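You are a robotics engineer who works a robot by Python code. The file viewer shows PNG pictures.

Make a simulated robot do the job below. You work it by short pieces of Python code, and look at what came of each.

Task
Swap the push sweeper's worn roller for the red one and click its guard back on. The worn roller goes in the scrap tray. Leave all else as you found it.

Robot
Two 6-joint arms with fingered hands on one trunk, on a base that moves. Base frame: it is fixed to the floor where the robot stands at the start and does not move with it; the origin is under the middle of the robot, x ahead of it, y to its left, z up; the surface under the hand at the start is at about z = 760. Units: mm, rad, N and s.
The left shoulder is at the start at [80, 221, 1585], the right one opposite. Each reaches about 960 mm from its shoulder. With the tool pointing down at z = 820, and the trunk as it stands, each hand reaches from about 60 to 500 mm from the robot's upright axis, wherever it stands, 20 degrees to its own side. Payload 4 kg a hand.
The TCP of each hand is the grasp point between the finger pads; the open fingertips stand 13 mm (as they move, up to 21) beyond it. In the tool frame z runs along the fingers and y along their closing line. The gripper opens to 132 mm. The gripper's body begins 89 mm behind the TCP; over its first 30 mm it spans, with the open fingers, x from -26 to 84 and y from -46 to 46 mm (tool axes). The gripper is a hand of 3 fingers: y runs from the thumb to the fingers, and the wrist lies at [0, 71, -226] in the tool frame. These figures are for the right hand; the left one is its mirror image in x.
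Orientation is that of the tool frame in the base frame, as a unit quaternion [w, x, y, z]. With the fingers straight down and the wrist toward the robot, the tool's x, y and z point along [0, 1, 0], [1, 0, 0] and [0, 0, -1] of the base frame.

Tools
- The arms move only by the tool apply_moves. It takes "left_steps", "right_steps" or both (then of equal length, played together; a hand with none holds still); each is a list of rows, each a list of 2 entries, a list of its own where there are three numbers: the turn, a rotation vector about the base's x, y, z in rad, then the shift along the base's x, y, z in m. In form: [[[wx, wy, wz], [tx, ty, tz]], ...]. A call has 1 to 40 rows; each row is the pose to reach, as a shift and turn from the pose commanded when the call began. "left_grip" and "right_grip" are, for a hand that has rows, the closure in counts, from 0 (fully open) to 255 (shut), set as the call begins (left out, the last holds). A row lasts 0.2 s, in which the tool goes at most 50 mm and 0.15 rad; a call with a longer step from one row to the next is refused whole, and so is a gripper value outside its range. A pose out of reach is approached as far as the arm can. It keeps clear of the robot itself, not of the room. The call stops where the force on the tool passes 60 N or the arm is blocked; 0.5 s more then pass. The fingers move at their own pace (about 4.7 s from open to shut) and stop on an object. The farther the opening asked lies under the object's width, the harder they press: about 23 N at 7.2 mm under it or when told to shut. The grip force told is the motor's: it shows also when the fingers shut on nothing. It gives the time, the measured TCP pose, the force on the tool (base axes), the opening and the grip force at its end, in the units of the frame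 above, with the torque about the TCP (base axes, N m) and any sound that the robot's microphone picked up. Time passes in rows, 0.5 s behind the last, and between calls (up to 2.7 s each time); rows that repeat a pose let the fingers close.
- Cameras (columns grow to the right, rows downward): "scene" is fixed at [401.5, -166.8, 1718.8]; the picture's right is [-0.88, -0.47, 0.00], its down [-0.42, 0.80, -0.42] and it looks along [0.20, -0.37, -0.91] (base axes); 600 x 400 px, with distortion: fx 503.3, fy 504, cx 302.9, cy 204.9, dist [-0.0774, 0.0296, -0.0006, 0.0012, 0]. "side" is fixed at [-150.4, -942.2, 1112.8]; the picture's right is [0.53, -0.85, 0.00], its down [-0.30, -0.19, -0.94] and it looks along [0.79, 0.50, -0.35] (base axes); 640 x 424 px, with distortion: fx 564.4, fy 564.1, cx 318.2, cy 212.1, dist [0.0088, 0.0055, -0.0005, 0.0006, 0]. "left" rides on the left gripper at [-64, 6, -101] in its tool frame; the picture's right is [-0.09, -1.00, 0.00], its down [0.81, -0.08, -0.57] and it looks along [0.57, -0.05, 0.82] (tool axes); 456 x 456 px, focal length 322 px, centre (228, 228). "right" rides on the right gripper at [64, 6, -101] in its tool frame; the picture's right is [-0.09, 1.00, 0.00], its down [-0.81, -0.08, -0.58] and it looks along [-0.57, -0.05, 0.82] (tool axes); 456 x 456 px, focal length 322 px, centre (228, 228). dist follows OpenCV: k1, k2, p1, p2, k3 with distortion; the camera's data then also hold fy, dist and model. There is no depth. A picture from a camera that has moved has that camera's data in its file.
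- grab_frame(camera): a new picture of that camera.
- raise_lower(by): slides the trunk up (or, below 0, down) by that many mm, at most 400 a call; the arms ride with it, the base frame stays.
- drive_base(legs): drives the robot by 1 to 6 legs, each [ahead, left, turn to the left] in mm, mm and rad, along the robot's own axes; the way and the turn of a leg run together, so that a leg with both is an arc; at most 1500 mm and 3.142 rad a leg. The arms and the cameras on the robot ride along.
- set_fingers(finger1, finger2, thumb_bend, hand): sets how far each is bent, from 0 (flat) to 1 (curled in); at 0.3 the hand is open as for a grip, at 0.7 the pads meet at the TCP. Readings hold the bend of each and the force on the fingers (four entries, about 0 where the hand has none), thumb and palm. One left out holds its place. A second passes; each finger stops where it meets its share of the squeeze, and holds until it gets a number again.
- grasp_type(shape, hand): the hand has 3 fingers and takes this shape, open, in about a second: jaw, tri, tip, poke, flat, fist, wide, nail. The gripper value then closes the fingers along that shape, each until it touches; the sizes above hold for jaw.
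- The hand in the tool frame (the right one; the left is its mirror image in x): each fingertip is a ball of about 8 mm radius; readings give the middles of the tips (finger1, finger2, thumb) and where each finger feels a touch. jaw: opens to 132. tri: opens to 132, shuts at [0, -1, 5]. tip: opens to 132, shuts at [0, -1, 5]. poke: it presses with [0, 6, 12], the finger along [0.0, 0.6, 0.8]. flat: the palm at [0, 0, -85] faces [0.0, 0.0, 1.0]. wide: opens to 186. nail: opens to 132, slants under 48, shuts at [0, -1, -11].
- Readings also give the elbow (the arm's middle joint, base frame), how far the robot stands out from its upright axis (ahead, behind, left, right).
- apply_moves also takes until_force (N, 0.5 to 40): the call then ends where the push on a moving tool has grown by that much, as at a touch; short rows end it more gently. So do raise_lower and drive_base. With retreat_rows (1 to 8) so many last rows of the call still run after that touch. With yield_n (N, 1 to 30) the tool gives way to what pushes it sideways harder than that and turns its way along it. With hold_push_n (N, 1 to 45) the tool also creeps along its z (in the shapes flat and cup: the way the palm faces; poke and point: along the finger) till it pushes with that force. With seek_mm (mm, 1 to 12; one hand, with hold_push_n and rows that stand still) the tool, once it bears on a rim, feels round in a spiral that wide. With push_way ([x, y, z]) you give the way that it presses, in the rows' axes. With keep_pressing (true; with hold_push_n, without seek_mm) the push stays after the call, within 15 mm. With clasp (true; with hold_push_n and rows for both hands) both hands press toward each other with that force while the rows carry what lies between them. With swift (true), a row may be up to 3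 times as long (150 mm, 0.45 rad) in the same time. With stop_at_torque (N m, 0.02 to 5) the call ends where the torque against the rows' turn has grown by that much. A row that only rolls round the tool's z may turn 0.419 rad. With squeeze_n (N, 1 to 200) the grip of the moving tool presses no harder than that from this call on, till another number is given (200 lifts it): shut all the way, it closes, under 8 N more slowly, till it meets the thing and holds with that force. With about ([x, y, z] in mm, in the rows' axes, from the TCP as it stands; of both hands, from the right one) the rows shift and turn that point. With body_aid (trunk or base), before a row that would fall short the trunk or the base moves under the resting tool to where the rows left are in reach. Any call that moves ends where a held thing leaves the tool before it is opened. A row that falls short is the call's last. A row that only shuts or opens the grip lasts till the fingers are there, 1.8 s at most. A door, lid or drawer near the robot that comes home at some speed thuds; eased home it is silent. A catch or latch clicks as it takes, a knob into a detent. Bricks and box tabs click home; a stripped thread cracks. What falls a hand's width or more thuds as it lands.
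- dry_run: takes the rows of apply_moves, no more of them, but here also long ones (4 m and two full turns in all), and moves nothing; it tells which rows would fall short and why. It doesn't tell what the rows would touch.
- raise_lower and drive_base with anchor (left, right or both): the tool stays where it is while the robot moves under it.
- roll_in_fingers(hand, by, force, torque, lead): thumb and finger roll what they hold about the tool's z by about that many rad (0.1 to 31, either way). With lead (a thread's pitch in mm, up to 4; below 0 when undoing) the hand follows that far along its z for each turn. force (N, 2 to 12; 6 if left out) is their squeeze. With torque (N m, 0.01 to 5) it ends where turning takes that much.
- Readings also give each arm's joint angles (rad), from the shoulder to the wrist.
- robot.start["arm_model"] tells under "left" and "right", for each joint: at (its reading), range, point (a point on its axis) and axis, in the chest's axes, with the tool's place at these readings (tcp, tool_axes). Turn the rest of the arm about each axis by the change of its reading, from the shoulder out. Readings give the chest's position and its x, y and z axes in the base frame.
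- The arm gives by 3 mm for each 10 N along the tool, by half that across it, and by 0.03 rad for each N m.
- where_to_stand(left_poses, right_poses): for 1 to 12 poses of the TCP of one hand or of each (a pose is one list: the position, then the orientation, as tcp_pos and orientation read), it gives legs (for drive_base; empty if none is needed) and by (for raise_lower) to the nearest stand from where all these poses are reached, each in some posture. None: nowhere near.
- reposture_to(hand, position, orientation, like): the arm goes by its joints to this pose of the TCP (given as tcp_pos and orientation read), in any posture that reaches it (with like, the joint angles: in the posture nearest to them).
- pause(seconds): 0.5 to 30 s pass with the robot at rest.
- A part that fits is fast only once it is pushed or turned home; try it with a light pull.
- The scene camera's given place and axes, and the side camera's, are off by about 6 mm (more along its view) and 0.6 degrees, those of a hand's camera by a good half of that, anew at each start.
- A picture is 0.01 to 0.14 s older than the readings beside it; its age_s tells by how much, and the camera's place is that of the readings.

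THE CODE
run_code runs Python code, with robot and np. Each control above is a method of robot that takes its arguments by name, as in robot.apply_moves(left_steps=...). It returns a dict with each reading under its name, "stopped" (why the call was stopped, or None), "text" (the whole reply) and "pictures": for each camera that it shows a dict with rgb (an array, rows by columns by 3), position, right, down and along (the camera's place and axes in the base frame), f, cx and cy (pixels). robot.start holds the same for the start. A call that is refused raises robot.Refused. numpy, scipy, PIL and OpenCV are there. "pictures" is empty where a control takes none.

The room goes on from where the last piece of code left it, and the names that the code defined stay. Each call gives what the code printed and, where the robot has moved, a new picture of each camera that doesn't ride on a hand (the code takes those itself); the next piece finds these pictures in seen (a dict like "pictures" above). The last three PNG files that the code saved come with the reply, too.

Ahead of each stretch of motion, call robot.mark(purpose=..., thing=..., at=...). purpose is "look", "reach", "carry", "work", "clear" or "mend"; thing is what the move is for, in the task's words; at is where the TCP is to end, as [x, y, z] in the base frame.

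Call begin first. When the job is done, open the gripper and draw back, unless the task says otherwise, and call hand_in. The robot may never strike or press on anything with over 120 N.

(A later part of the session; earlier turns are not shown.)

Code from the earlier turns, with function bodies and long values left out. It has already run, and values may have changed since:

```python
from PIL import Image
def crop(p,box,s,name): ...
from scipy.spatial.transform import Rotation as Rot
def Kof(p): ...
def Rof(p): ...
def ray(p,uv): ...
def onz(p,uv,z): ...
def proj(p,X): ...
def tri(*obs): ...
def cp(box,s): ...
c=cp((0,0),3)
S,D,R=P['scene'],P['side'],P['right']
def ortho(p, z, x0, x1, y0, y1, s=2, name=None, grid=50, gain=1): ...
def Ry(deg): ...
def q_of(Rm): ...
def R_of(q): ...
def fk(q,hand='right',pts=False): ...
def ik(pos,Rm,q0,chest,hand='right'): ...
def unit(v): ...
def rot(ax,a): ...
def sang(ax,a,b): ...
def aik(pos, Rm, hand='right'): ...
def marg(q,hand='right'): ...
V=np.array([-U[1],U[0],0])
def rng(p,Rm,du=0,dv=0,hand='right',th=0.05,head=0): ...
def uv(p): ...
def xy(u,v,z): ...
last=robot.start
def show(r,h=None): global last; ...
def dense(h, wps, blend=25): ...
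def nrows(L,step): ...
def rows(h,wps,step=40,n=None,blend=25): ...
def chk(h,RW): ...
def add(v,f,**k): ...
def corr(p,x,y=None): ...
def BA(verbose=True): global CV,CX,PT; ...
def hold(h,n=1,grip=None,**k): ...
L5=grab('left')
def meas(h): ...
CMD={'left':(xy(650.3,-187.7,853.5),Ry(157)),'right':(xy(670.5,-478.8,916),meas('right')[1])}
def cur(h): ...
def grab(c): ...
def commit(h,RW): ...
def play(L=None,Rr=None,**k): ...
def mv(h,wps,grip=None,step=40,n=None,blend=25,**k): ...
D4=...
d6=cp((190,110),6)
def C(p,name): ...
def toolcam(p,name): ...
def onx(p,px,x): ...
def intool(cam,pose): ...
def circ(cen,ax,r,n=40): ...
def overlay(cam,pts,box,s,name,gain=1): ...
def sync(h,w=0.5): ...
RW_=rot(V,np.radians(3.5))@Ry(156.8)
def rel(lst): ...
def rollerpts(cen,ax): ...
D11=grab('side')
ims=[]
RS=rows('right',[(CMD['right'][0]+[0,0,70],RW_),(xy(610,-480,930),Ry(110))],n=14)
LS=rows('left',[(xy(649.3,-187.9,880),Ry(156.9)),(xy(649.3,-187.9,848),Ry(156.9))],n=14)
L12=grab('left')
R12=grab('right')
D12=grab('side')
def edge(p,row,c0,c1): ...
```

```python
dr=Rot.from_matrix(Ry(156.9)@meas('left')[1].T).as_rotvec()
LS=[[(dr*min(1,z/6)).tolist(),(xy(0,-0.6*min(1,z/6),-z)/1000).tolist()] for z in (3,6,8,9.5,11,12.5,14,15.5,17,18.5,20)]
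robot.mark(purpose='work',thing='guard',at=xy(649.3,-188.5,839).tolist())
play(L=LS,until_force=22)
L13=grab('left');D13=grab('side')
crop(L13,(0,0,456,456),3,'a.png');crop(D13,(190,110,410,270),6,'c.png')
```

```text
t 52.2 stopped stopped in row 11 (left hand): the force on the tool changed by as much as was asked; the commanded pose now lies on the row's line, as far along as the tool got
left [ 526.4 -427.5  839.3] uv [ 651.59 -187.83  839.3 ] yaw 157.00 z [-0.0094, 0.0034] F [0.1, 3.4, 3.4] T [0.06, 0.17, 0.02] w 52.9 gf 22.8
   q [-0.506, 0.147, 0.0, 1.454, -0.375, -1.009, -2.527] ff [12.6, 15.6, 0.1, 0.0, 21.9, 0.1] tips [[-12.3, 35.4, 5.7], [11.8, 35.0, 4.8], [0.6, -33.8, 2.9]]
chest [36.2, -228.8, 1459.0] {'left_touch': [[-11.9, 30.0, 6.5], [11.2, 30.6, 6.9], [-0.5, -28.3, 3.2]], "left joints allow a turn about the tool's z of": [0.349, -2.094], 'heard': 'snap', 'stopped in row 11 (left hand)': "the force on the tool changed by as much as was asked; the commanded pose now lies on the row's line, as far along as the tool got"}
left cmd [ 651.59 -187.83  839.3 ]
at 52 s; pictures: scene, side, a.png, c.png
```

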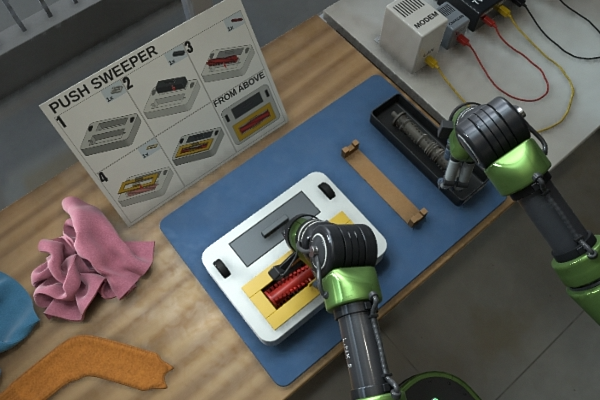

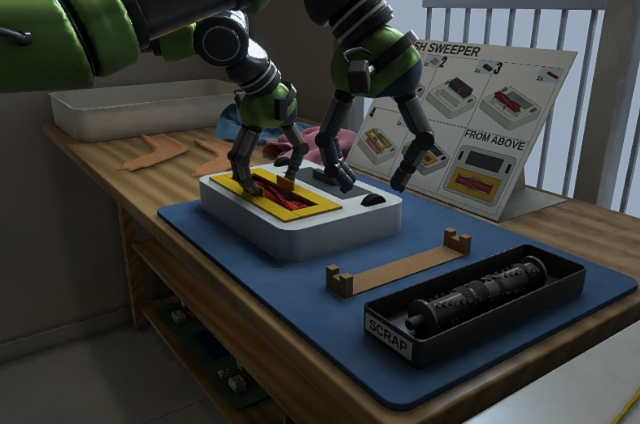

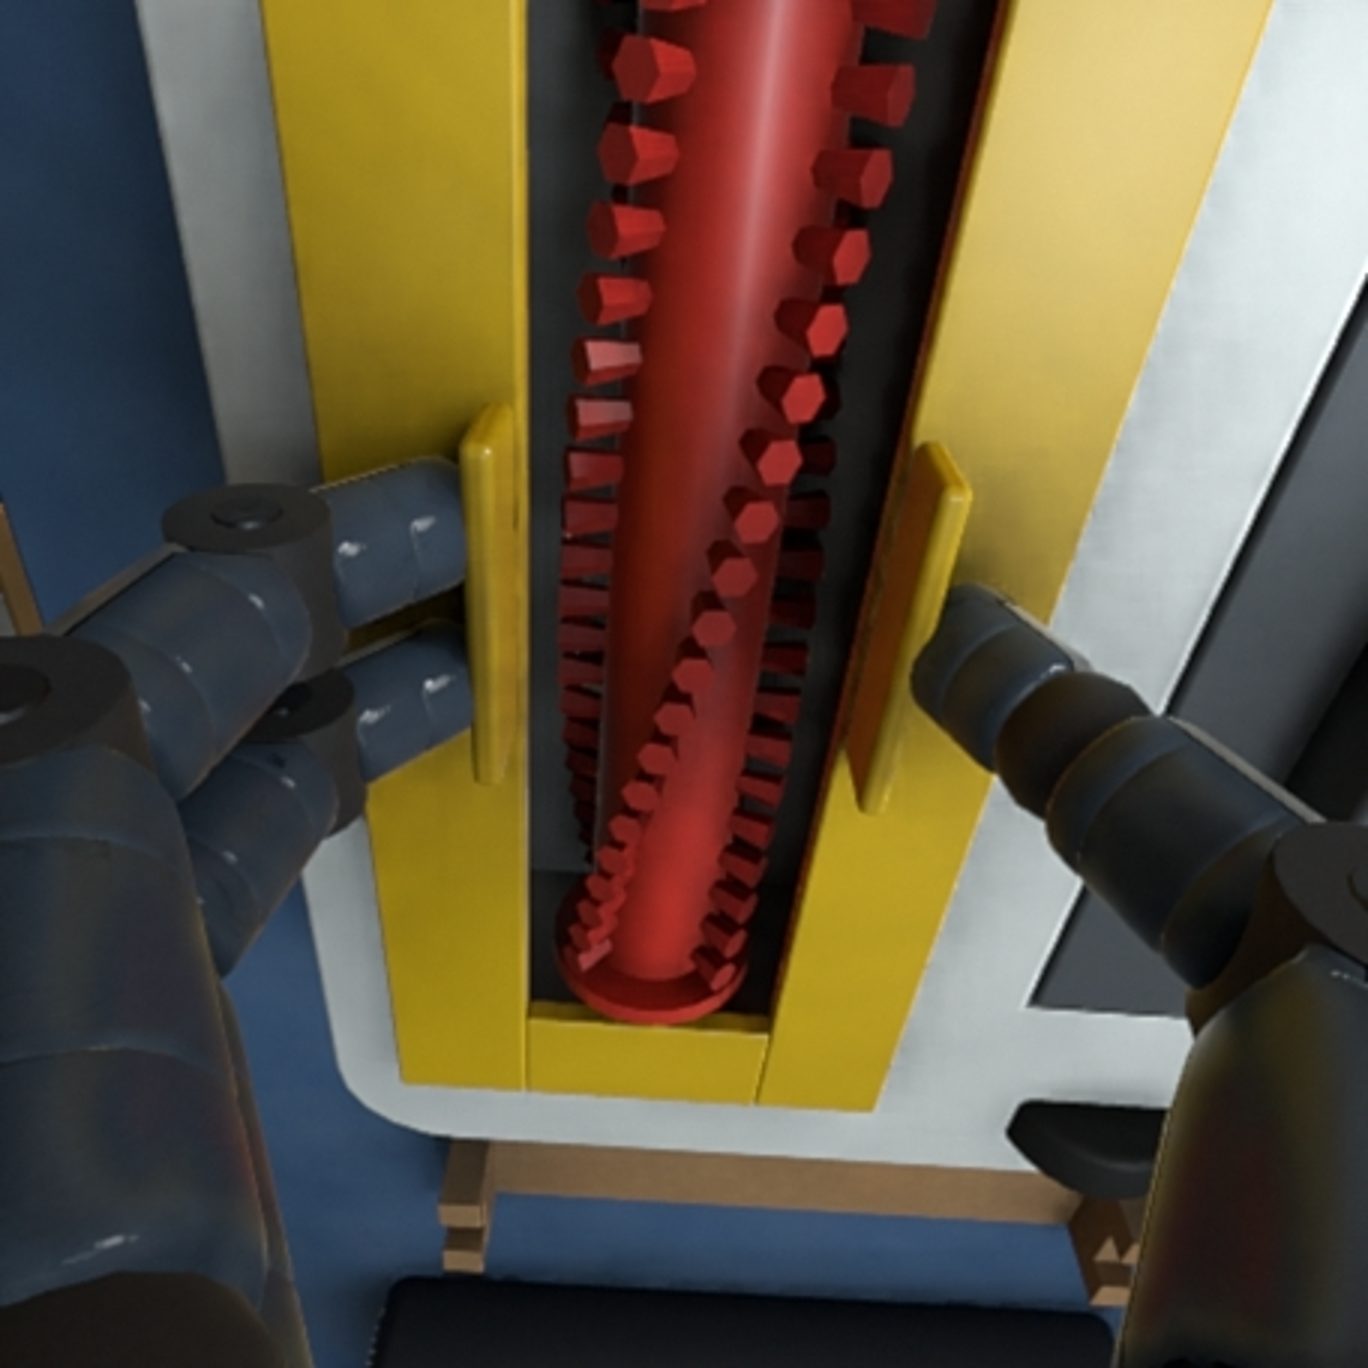

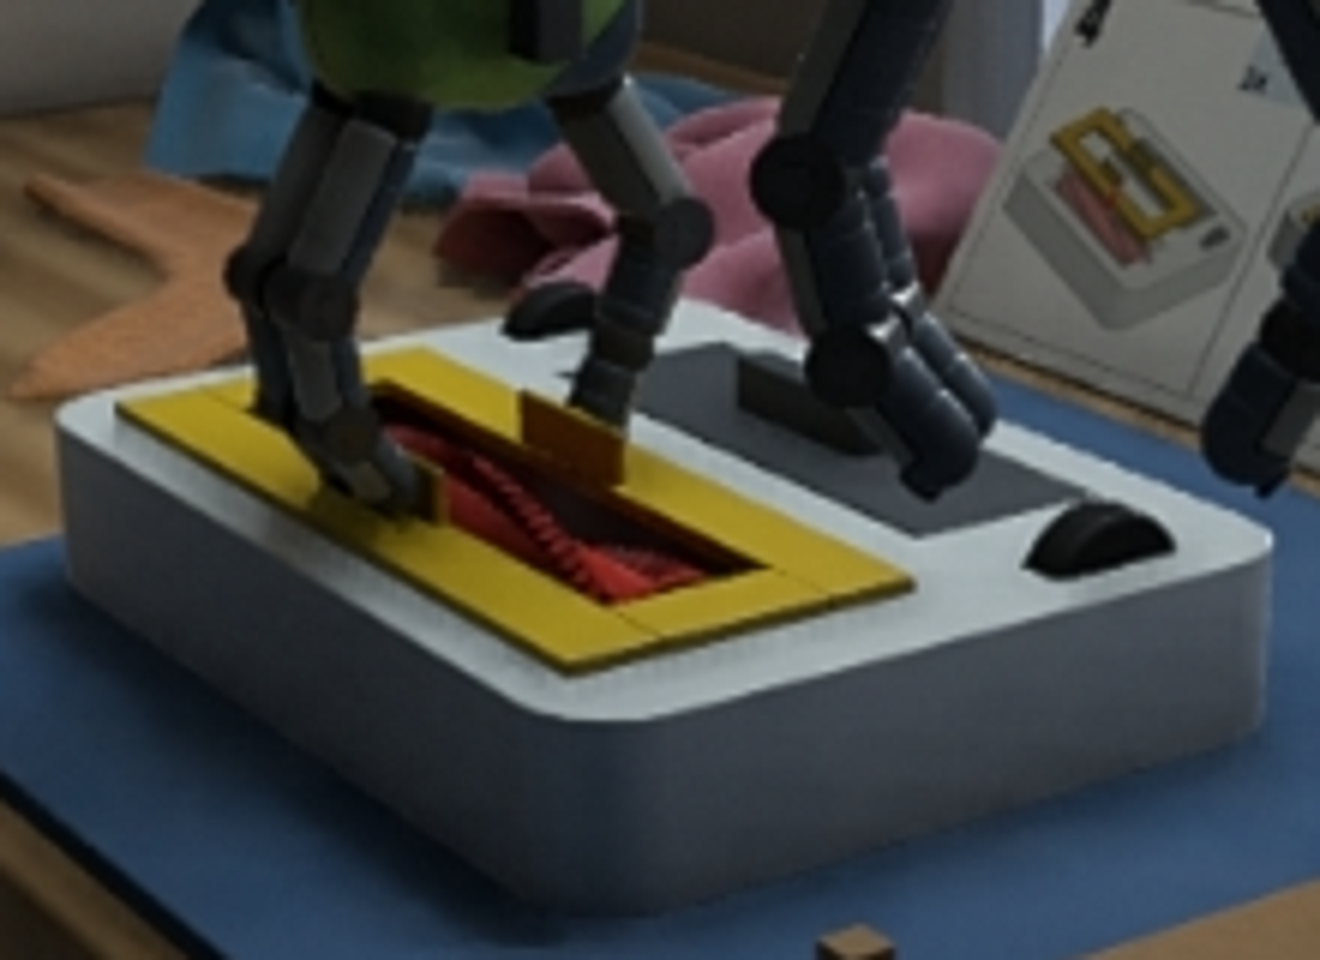

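```python
robot.mark(purpose='work',thing='guard',at=(CMD['left'][0]+[0,0,2]).tolist())
play(L=rel([(0,0,1.1),(0,0,2.2),(0,0,2.2),(0,0,2.2),(0,0,2.2)]))
L14=grab('left');D14=grab('side')
crop(D14,(190,110,410,270),6,'c.png')
```

```text
t 53.3 stopped None
left [ 525.9 -427.2  839.7] uv [ 651.01 -187.75  839.7 ] yaw 157.00 z [-0.0028, 0.0006] F [1.7, 0.0, -1.9] T [0.06, 0.14, 0.0] w 52.7 gf 23.3
   q [-0.51, 0.141, 0.0, 1.461, -0.382, -1.005, -2.52] ff [10.7, 13.3, 0.0, 0.1, 23.8, 0.0] tips [[-11.6, 34.0, 4.9], [11.7, 34.1, 4.9], [0.2, -35.4, 2.8]]
chest [36.5, -227.2, 1460.5] {'left_mean force': [2.13, 0.79, -2.23], 'left_touch': [[-10.6, 28.8, 4.9], [12.6, 30.4, 6.0], [-0.1, -29.1, 3.3]], 'right_mean force': [-0.22, -0.12, -0.27], "left joints allow a turn about the tool's z of": [0.349, -2.094]}
left cmd [ 651.59 -187.83  841.5 ]
at 53 s; pictures: scene, side, c.png
```

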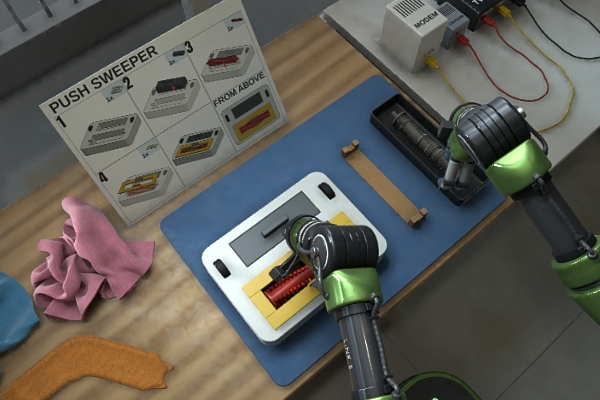

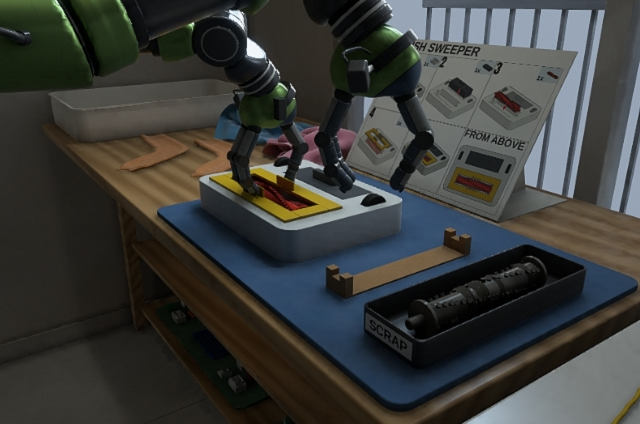

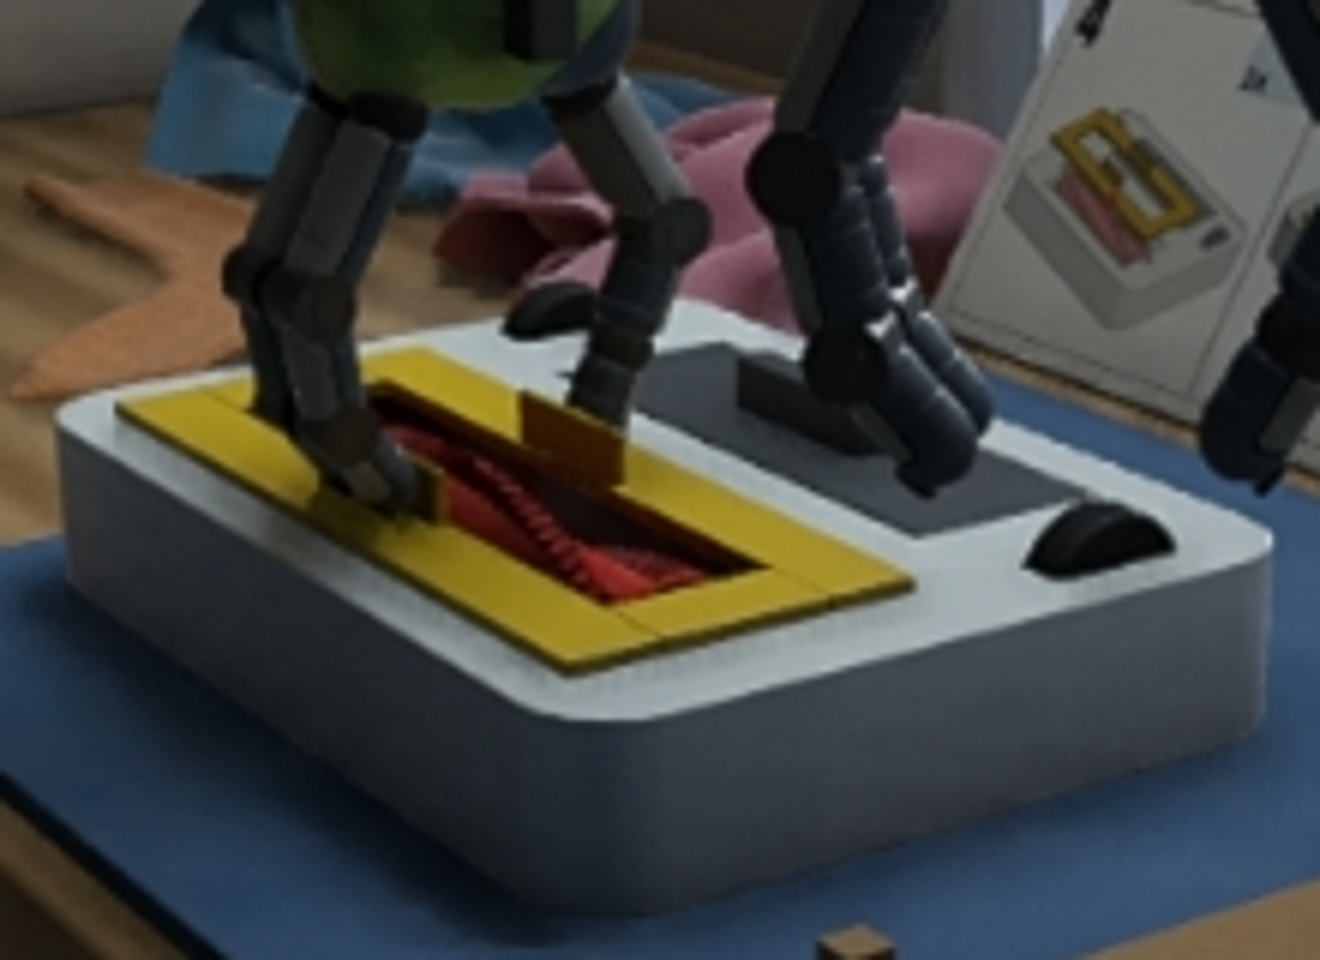

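```python
END=xy(580,30,980)
robot.mark(purpose='clear',thing='guard',at=END.tolist())
r=play(L=rel([(0,0,0)]),left_grip=118)
if r['left_grip_width']>62:
    LS=rows('left',[(CMD['left'][0]+[0,0,70],Ry(157)),(END,Ry(187))],n=11)
    RS=rows('right',[(xy(570,-480,980),Ry(110))],n=11)
    print(chk('left',LS),chk('right',RS))
    play(LS,RS,left_grip=0,right_grip=60)
SF=grab('scene');DF=grab('side')
crop(SF,(180,80,510,360),4,'a.png');crop(DF,(180,140,610,380),3,'b.png')
Image.fromarray(np.vstack([np.clip(np.abs(SF['rgb'].astype(int)-S['rgb'])*3,0,255).astype(np.uint8),np.clip(np.abs(DF['rgb'].astype(int)-D['rgb'])*3,0,255).astype(np.uint8)[:,20:620]])).save('c.png')
```

```text
t 54.5 stopped None
left [ 524.8 -428.   840.8] uv [ 650.31 -188.92  840.8 ] yaw 157.00 z [0.0017, 0.0011] F [0.0, 0.6, -0.2] T [0.01, 0.0, 0.0] w 69.6 gf 0.0
   q [-0.513, 0.14, 0.0, 1.464, -0.387, -1.005, -2.517] ff [0.0, 0.1, 0.0, 0.0, 0.0, 0.0] tips [[-12.4, 42.9, 5.2], [12.1, 43.4, 5.2], [0.1, -43.8, 3.9]]
chest [35.4, -228.5, 1458.9] {'left_mean force': [0.56, 0.28, -1.01], 'right_mean force': [-0.04, 0.23, -0.2], "left joints allow a turn about the tool's z of": [0.349, -2.094]}
left cmd [ 651.59 -187.83  841.5 ]
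[(0.46, 139), (0.43, 154), (0.41, 176), (0.41, 199), (0.42, 221), (0.43, 241), (0.43, 261), (0.43, 279), (0.42, 296), (0.41, 306), (0.41, 311)] [(0.61, 248), (0.6, 253), (0.6, 260), (0.57, 267), (0.55, 274), (0.52, 280), (0.5, 287), (0.47, 294), (0.45, 301), (0.44, 306), (0.43, 308)]
t 57.5 stopped None
left [ 544.  -198.8  977.7] uv [578.43  29.56 977.7 ] yaw -172.94 z [0.013, -0.0035] F [-0.2, 0.0, -0.3] T [-0.01, 0.0, -0.03] w 131.1 gf 0.1
   q [-0.099, -0.124, 0.0, 2.162, -0.393, -1.44, -2.583] ff [0.0, 0.1, 0.0, 0.1, 0.1, 0.0] tips [[-11.8, 74.4, 5.5], [11.9, 73.9, 5.1], [0.0, -74.7, 4.0]]
right [ 336.2 -663.8  977.7] uv [ 568.84 -479.67  977.7 ] yaw 110.15 z [0.0007, -0.0039] F [0.1, 0.5, 0.7] T [0.0, -0.02, -0.01] w 100.6 gf 0.0
   q [0.028, -0.108, 0.0, 2.149, -0.476, -1.508, -2.456] ff [0.0, 0.0, 0.0, 0.0, 0.0, 0.0] tips [[11.7, 58.0, 5.0], [-12.0, 57.9, 5.1], [0.1, -60.2, 4.0]]
chest [35.5, -227.5, 1459.8] {"left joints allow a turn about the tool's z of": [0.349, -0.873], "right joints allow a turn about the tool's z of": [0.873, -0.524]}
left cmd [580.  30. 980.]
right cmd [ 570. -480.  980.]
at 57 s; pictures: scene, side, a.png, b.png, c.png
```

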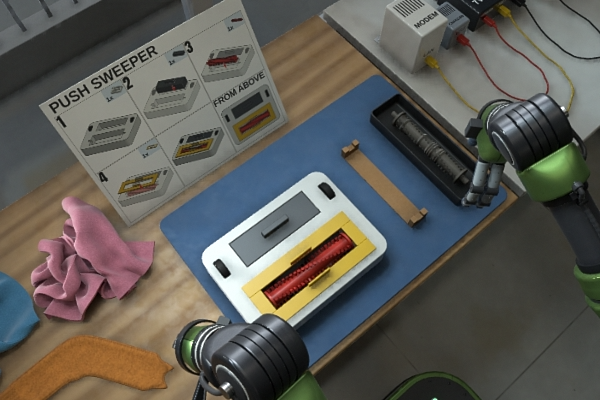

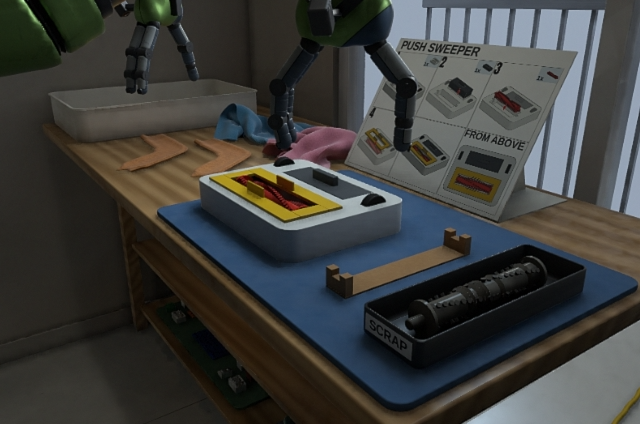

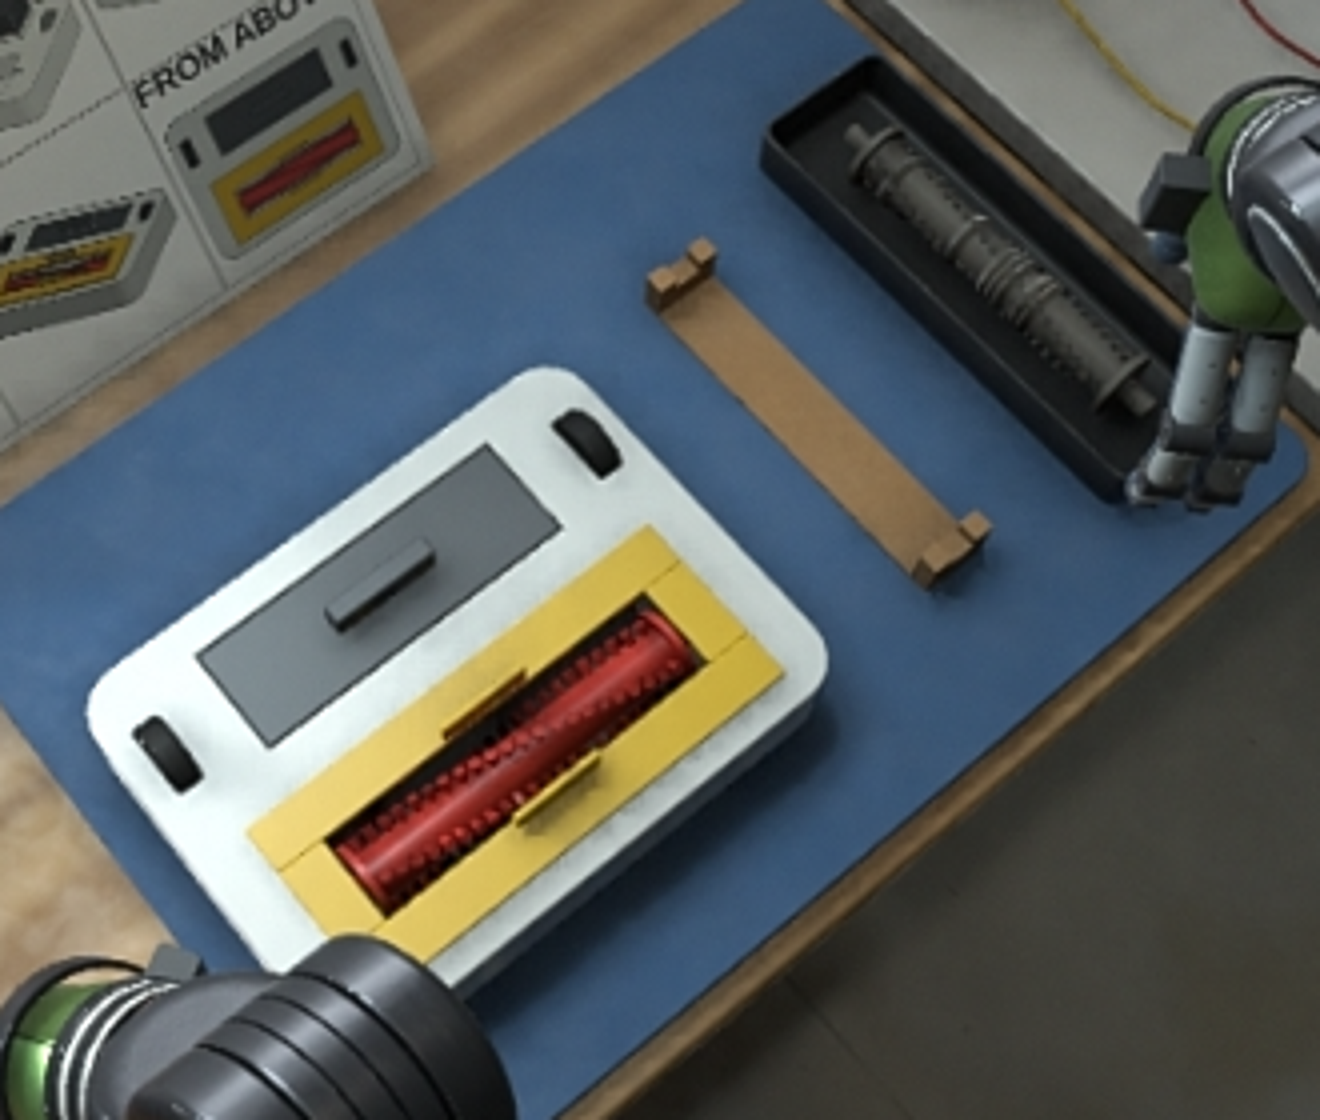

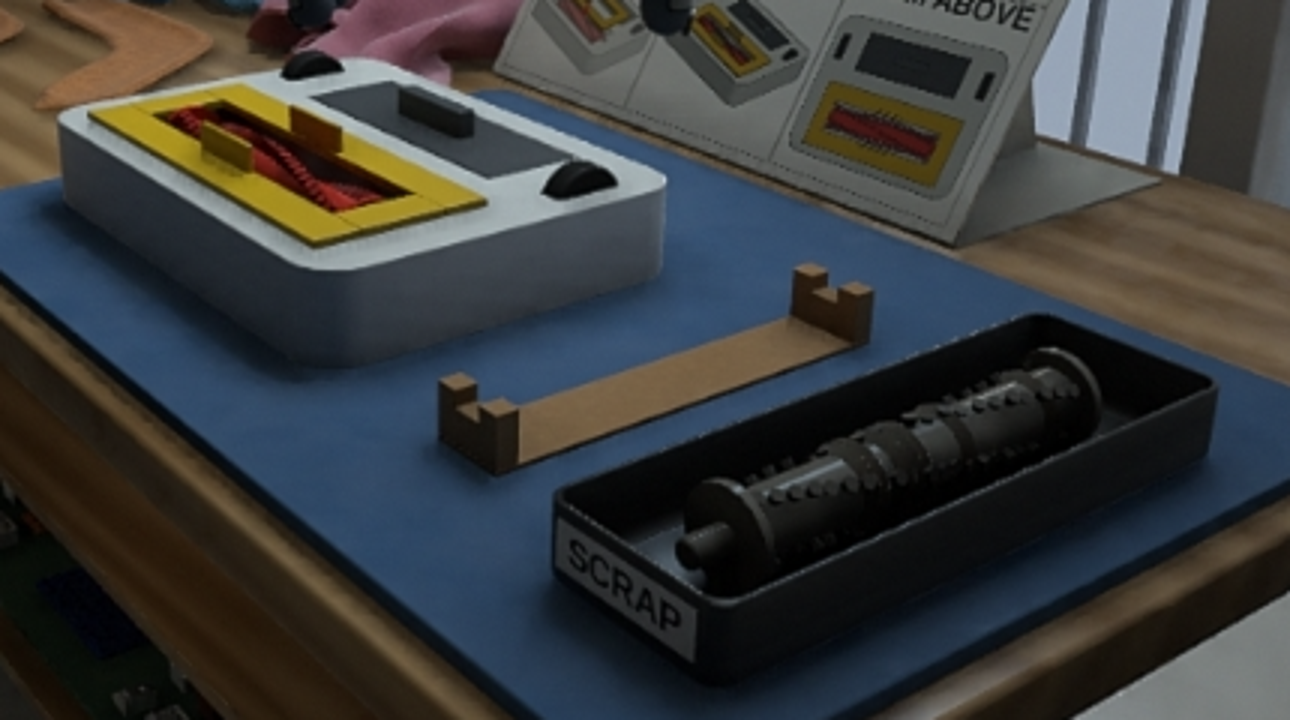

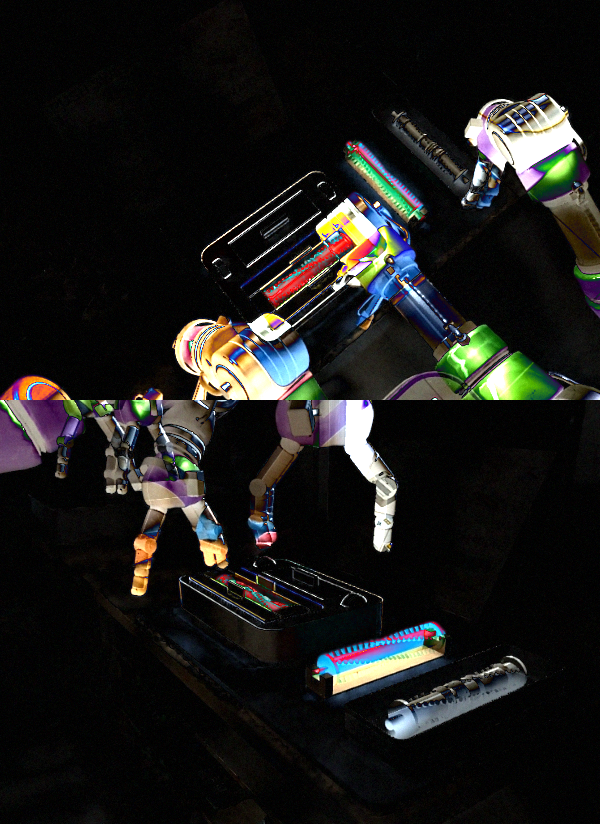

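Request:
hand_in()

```text
Handed in.
```

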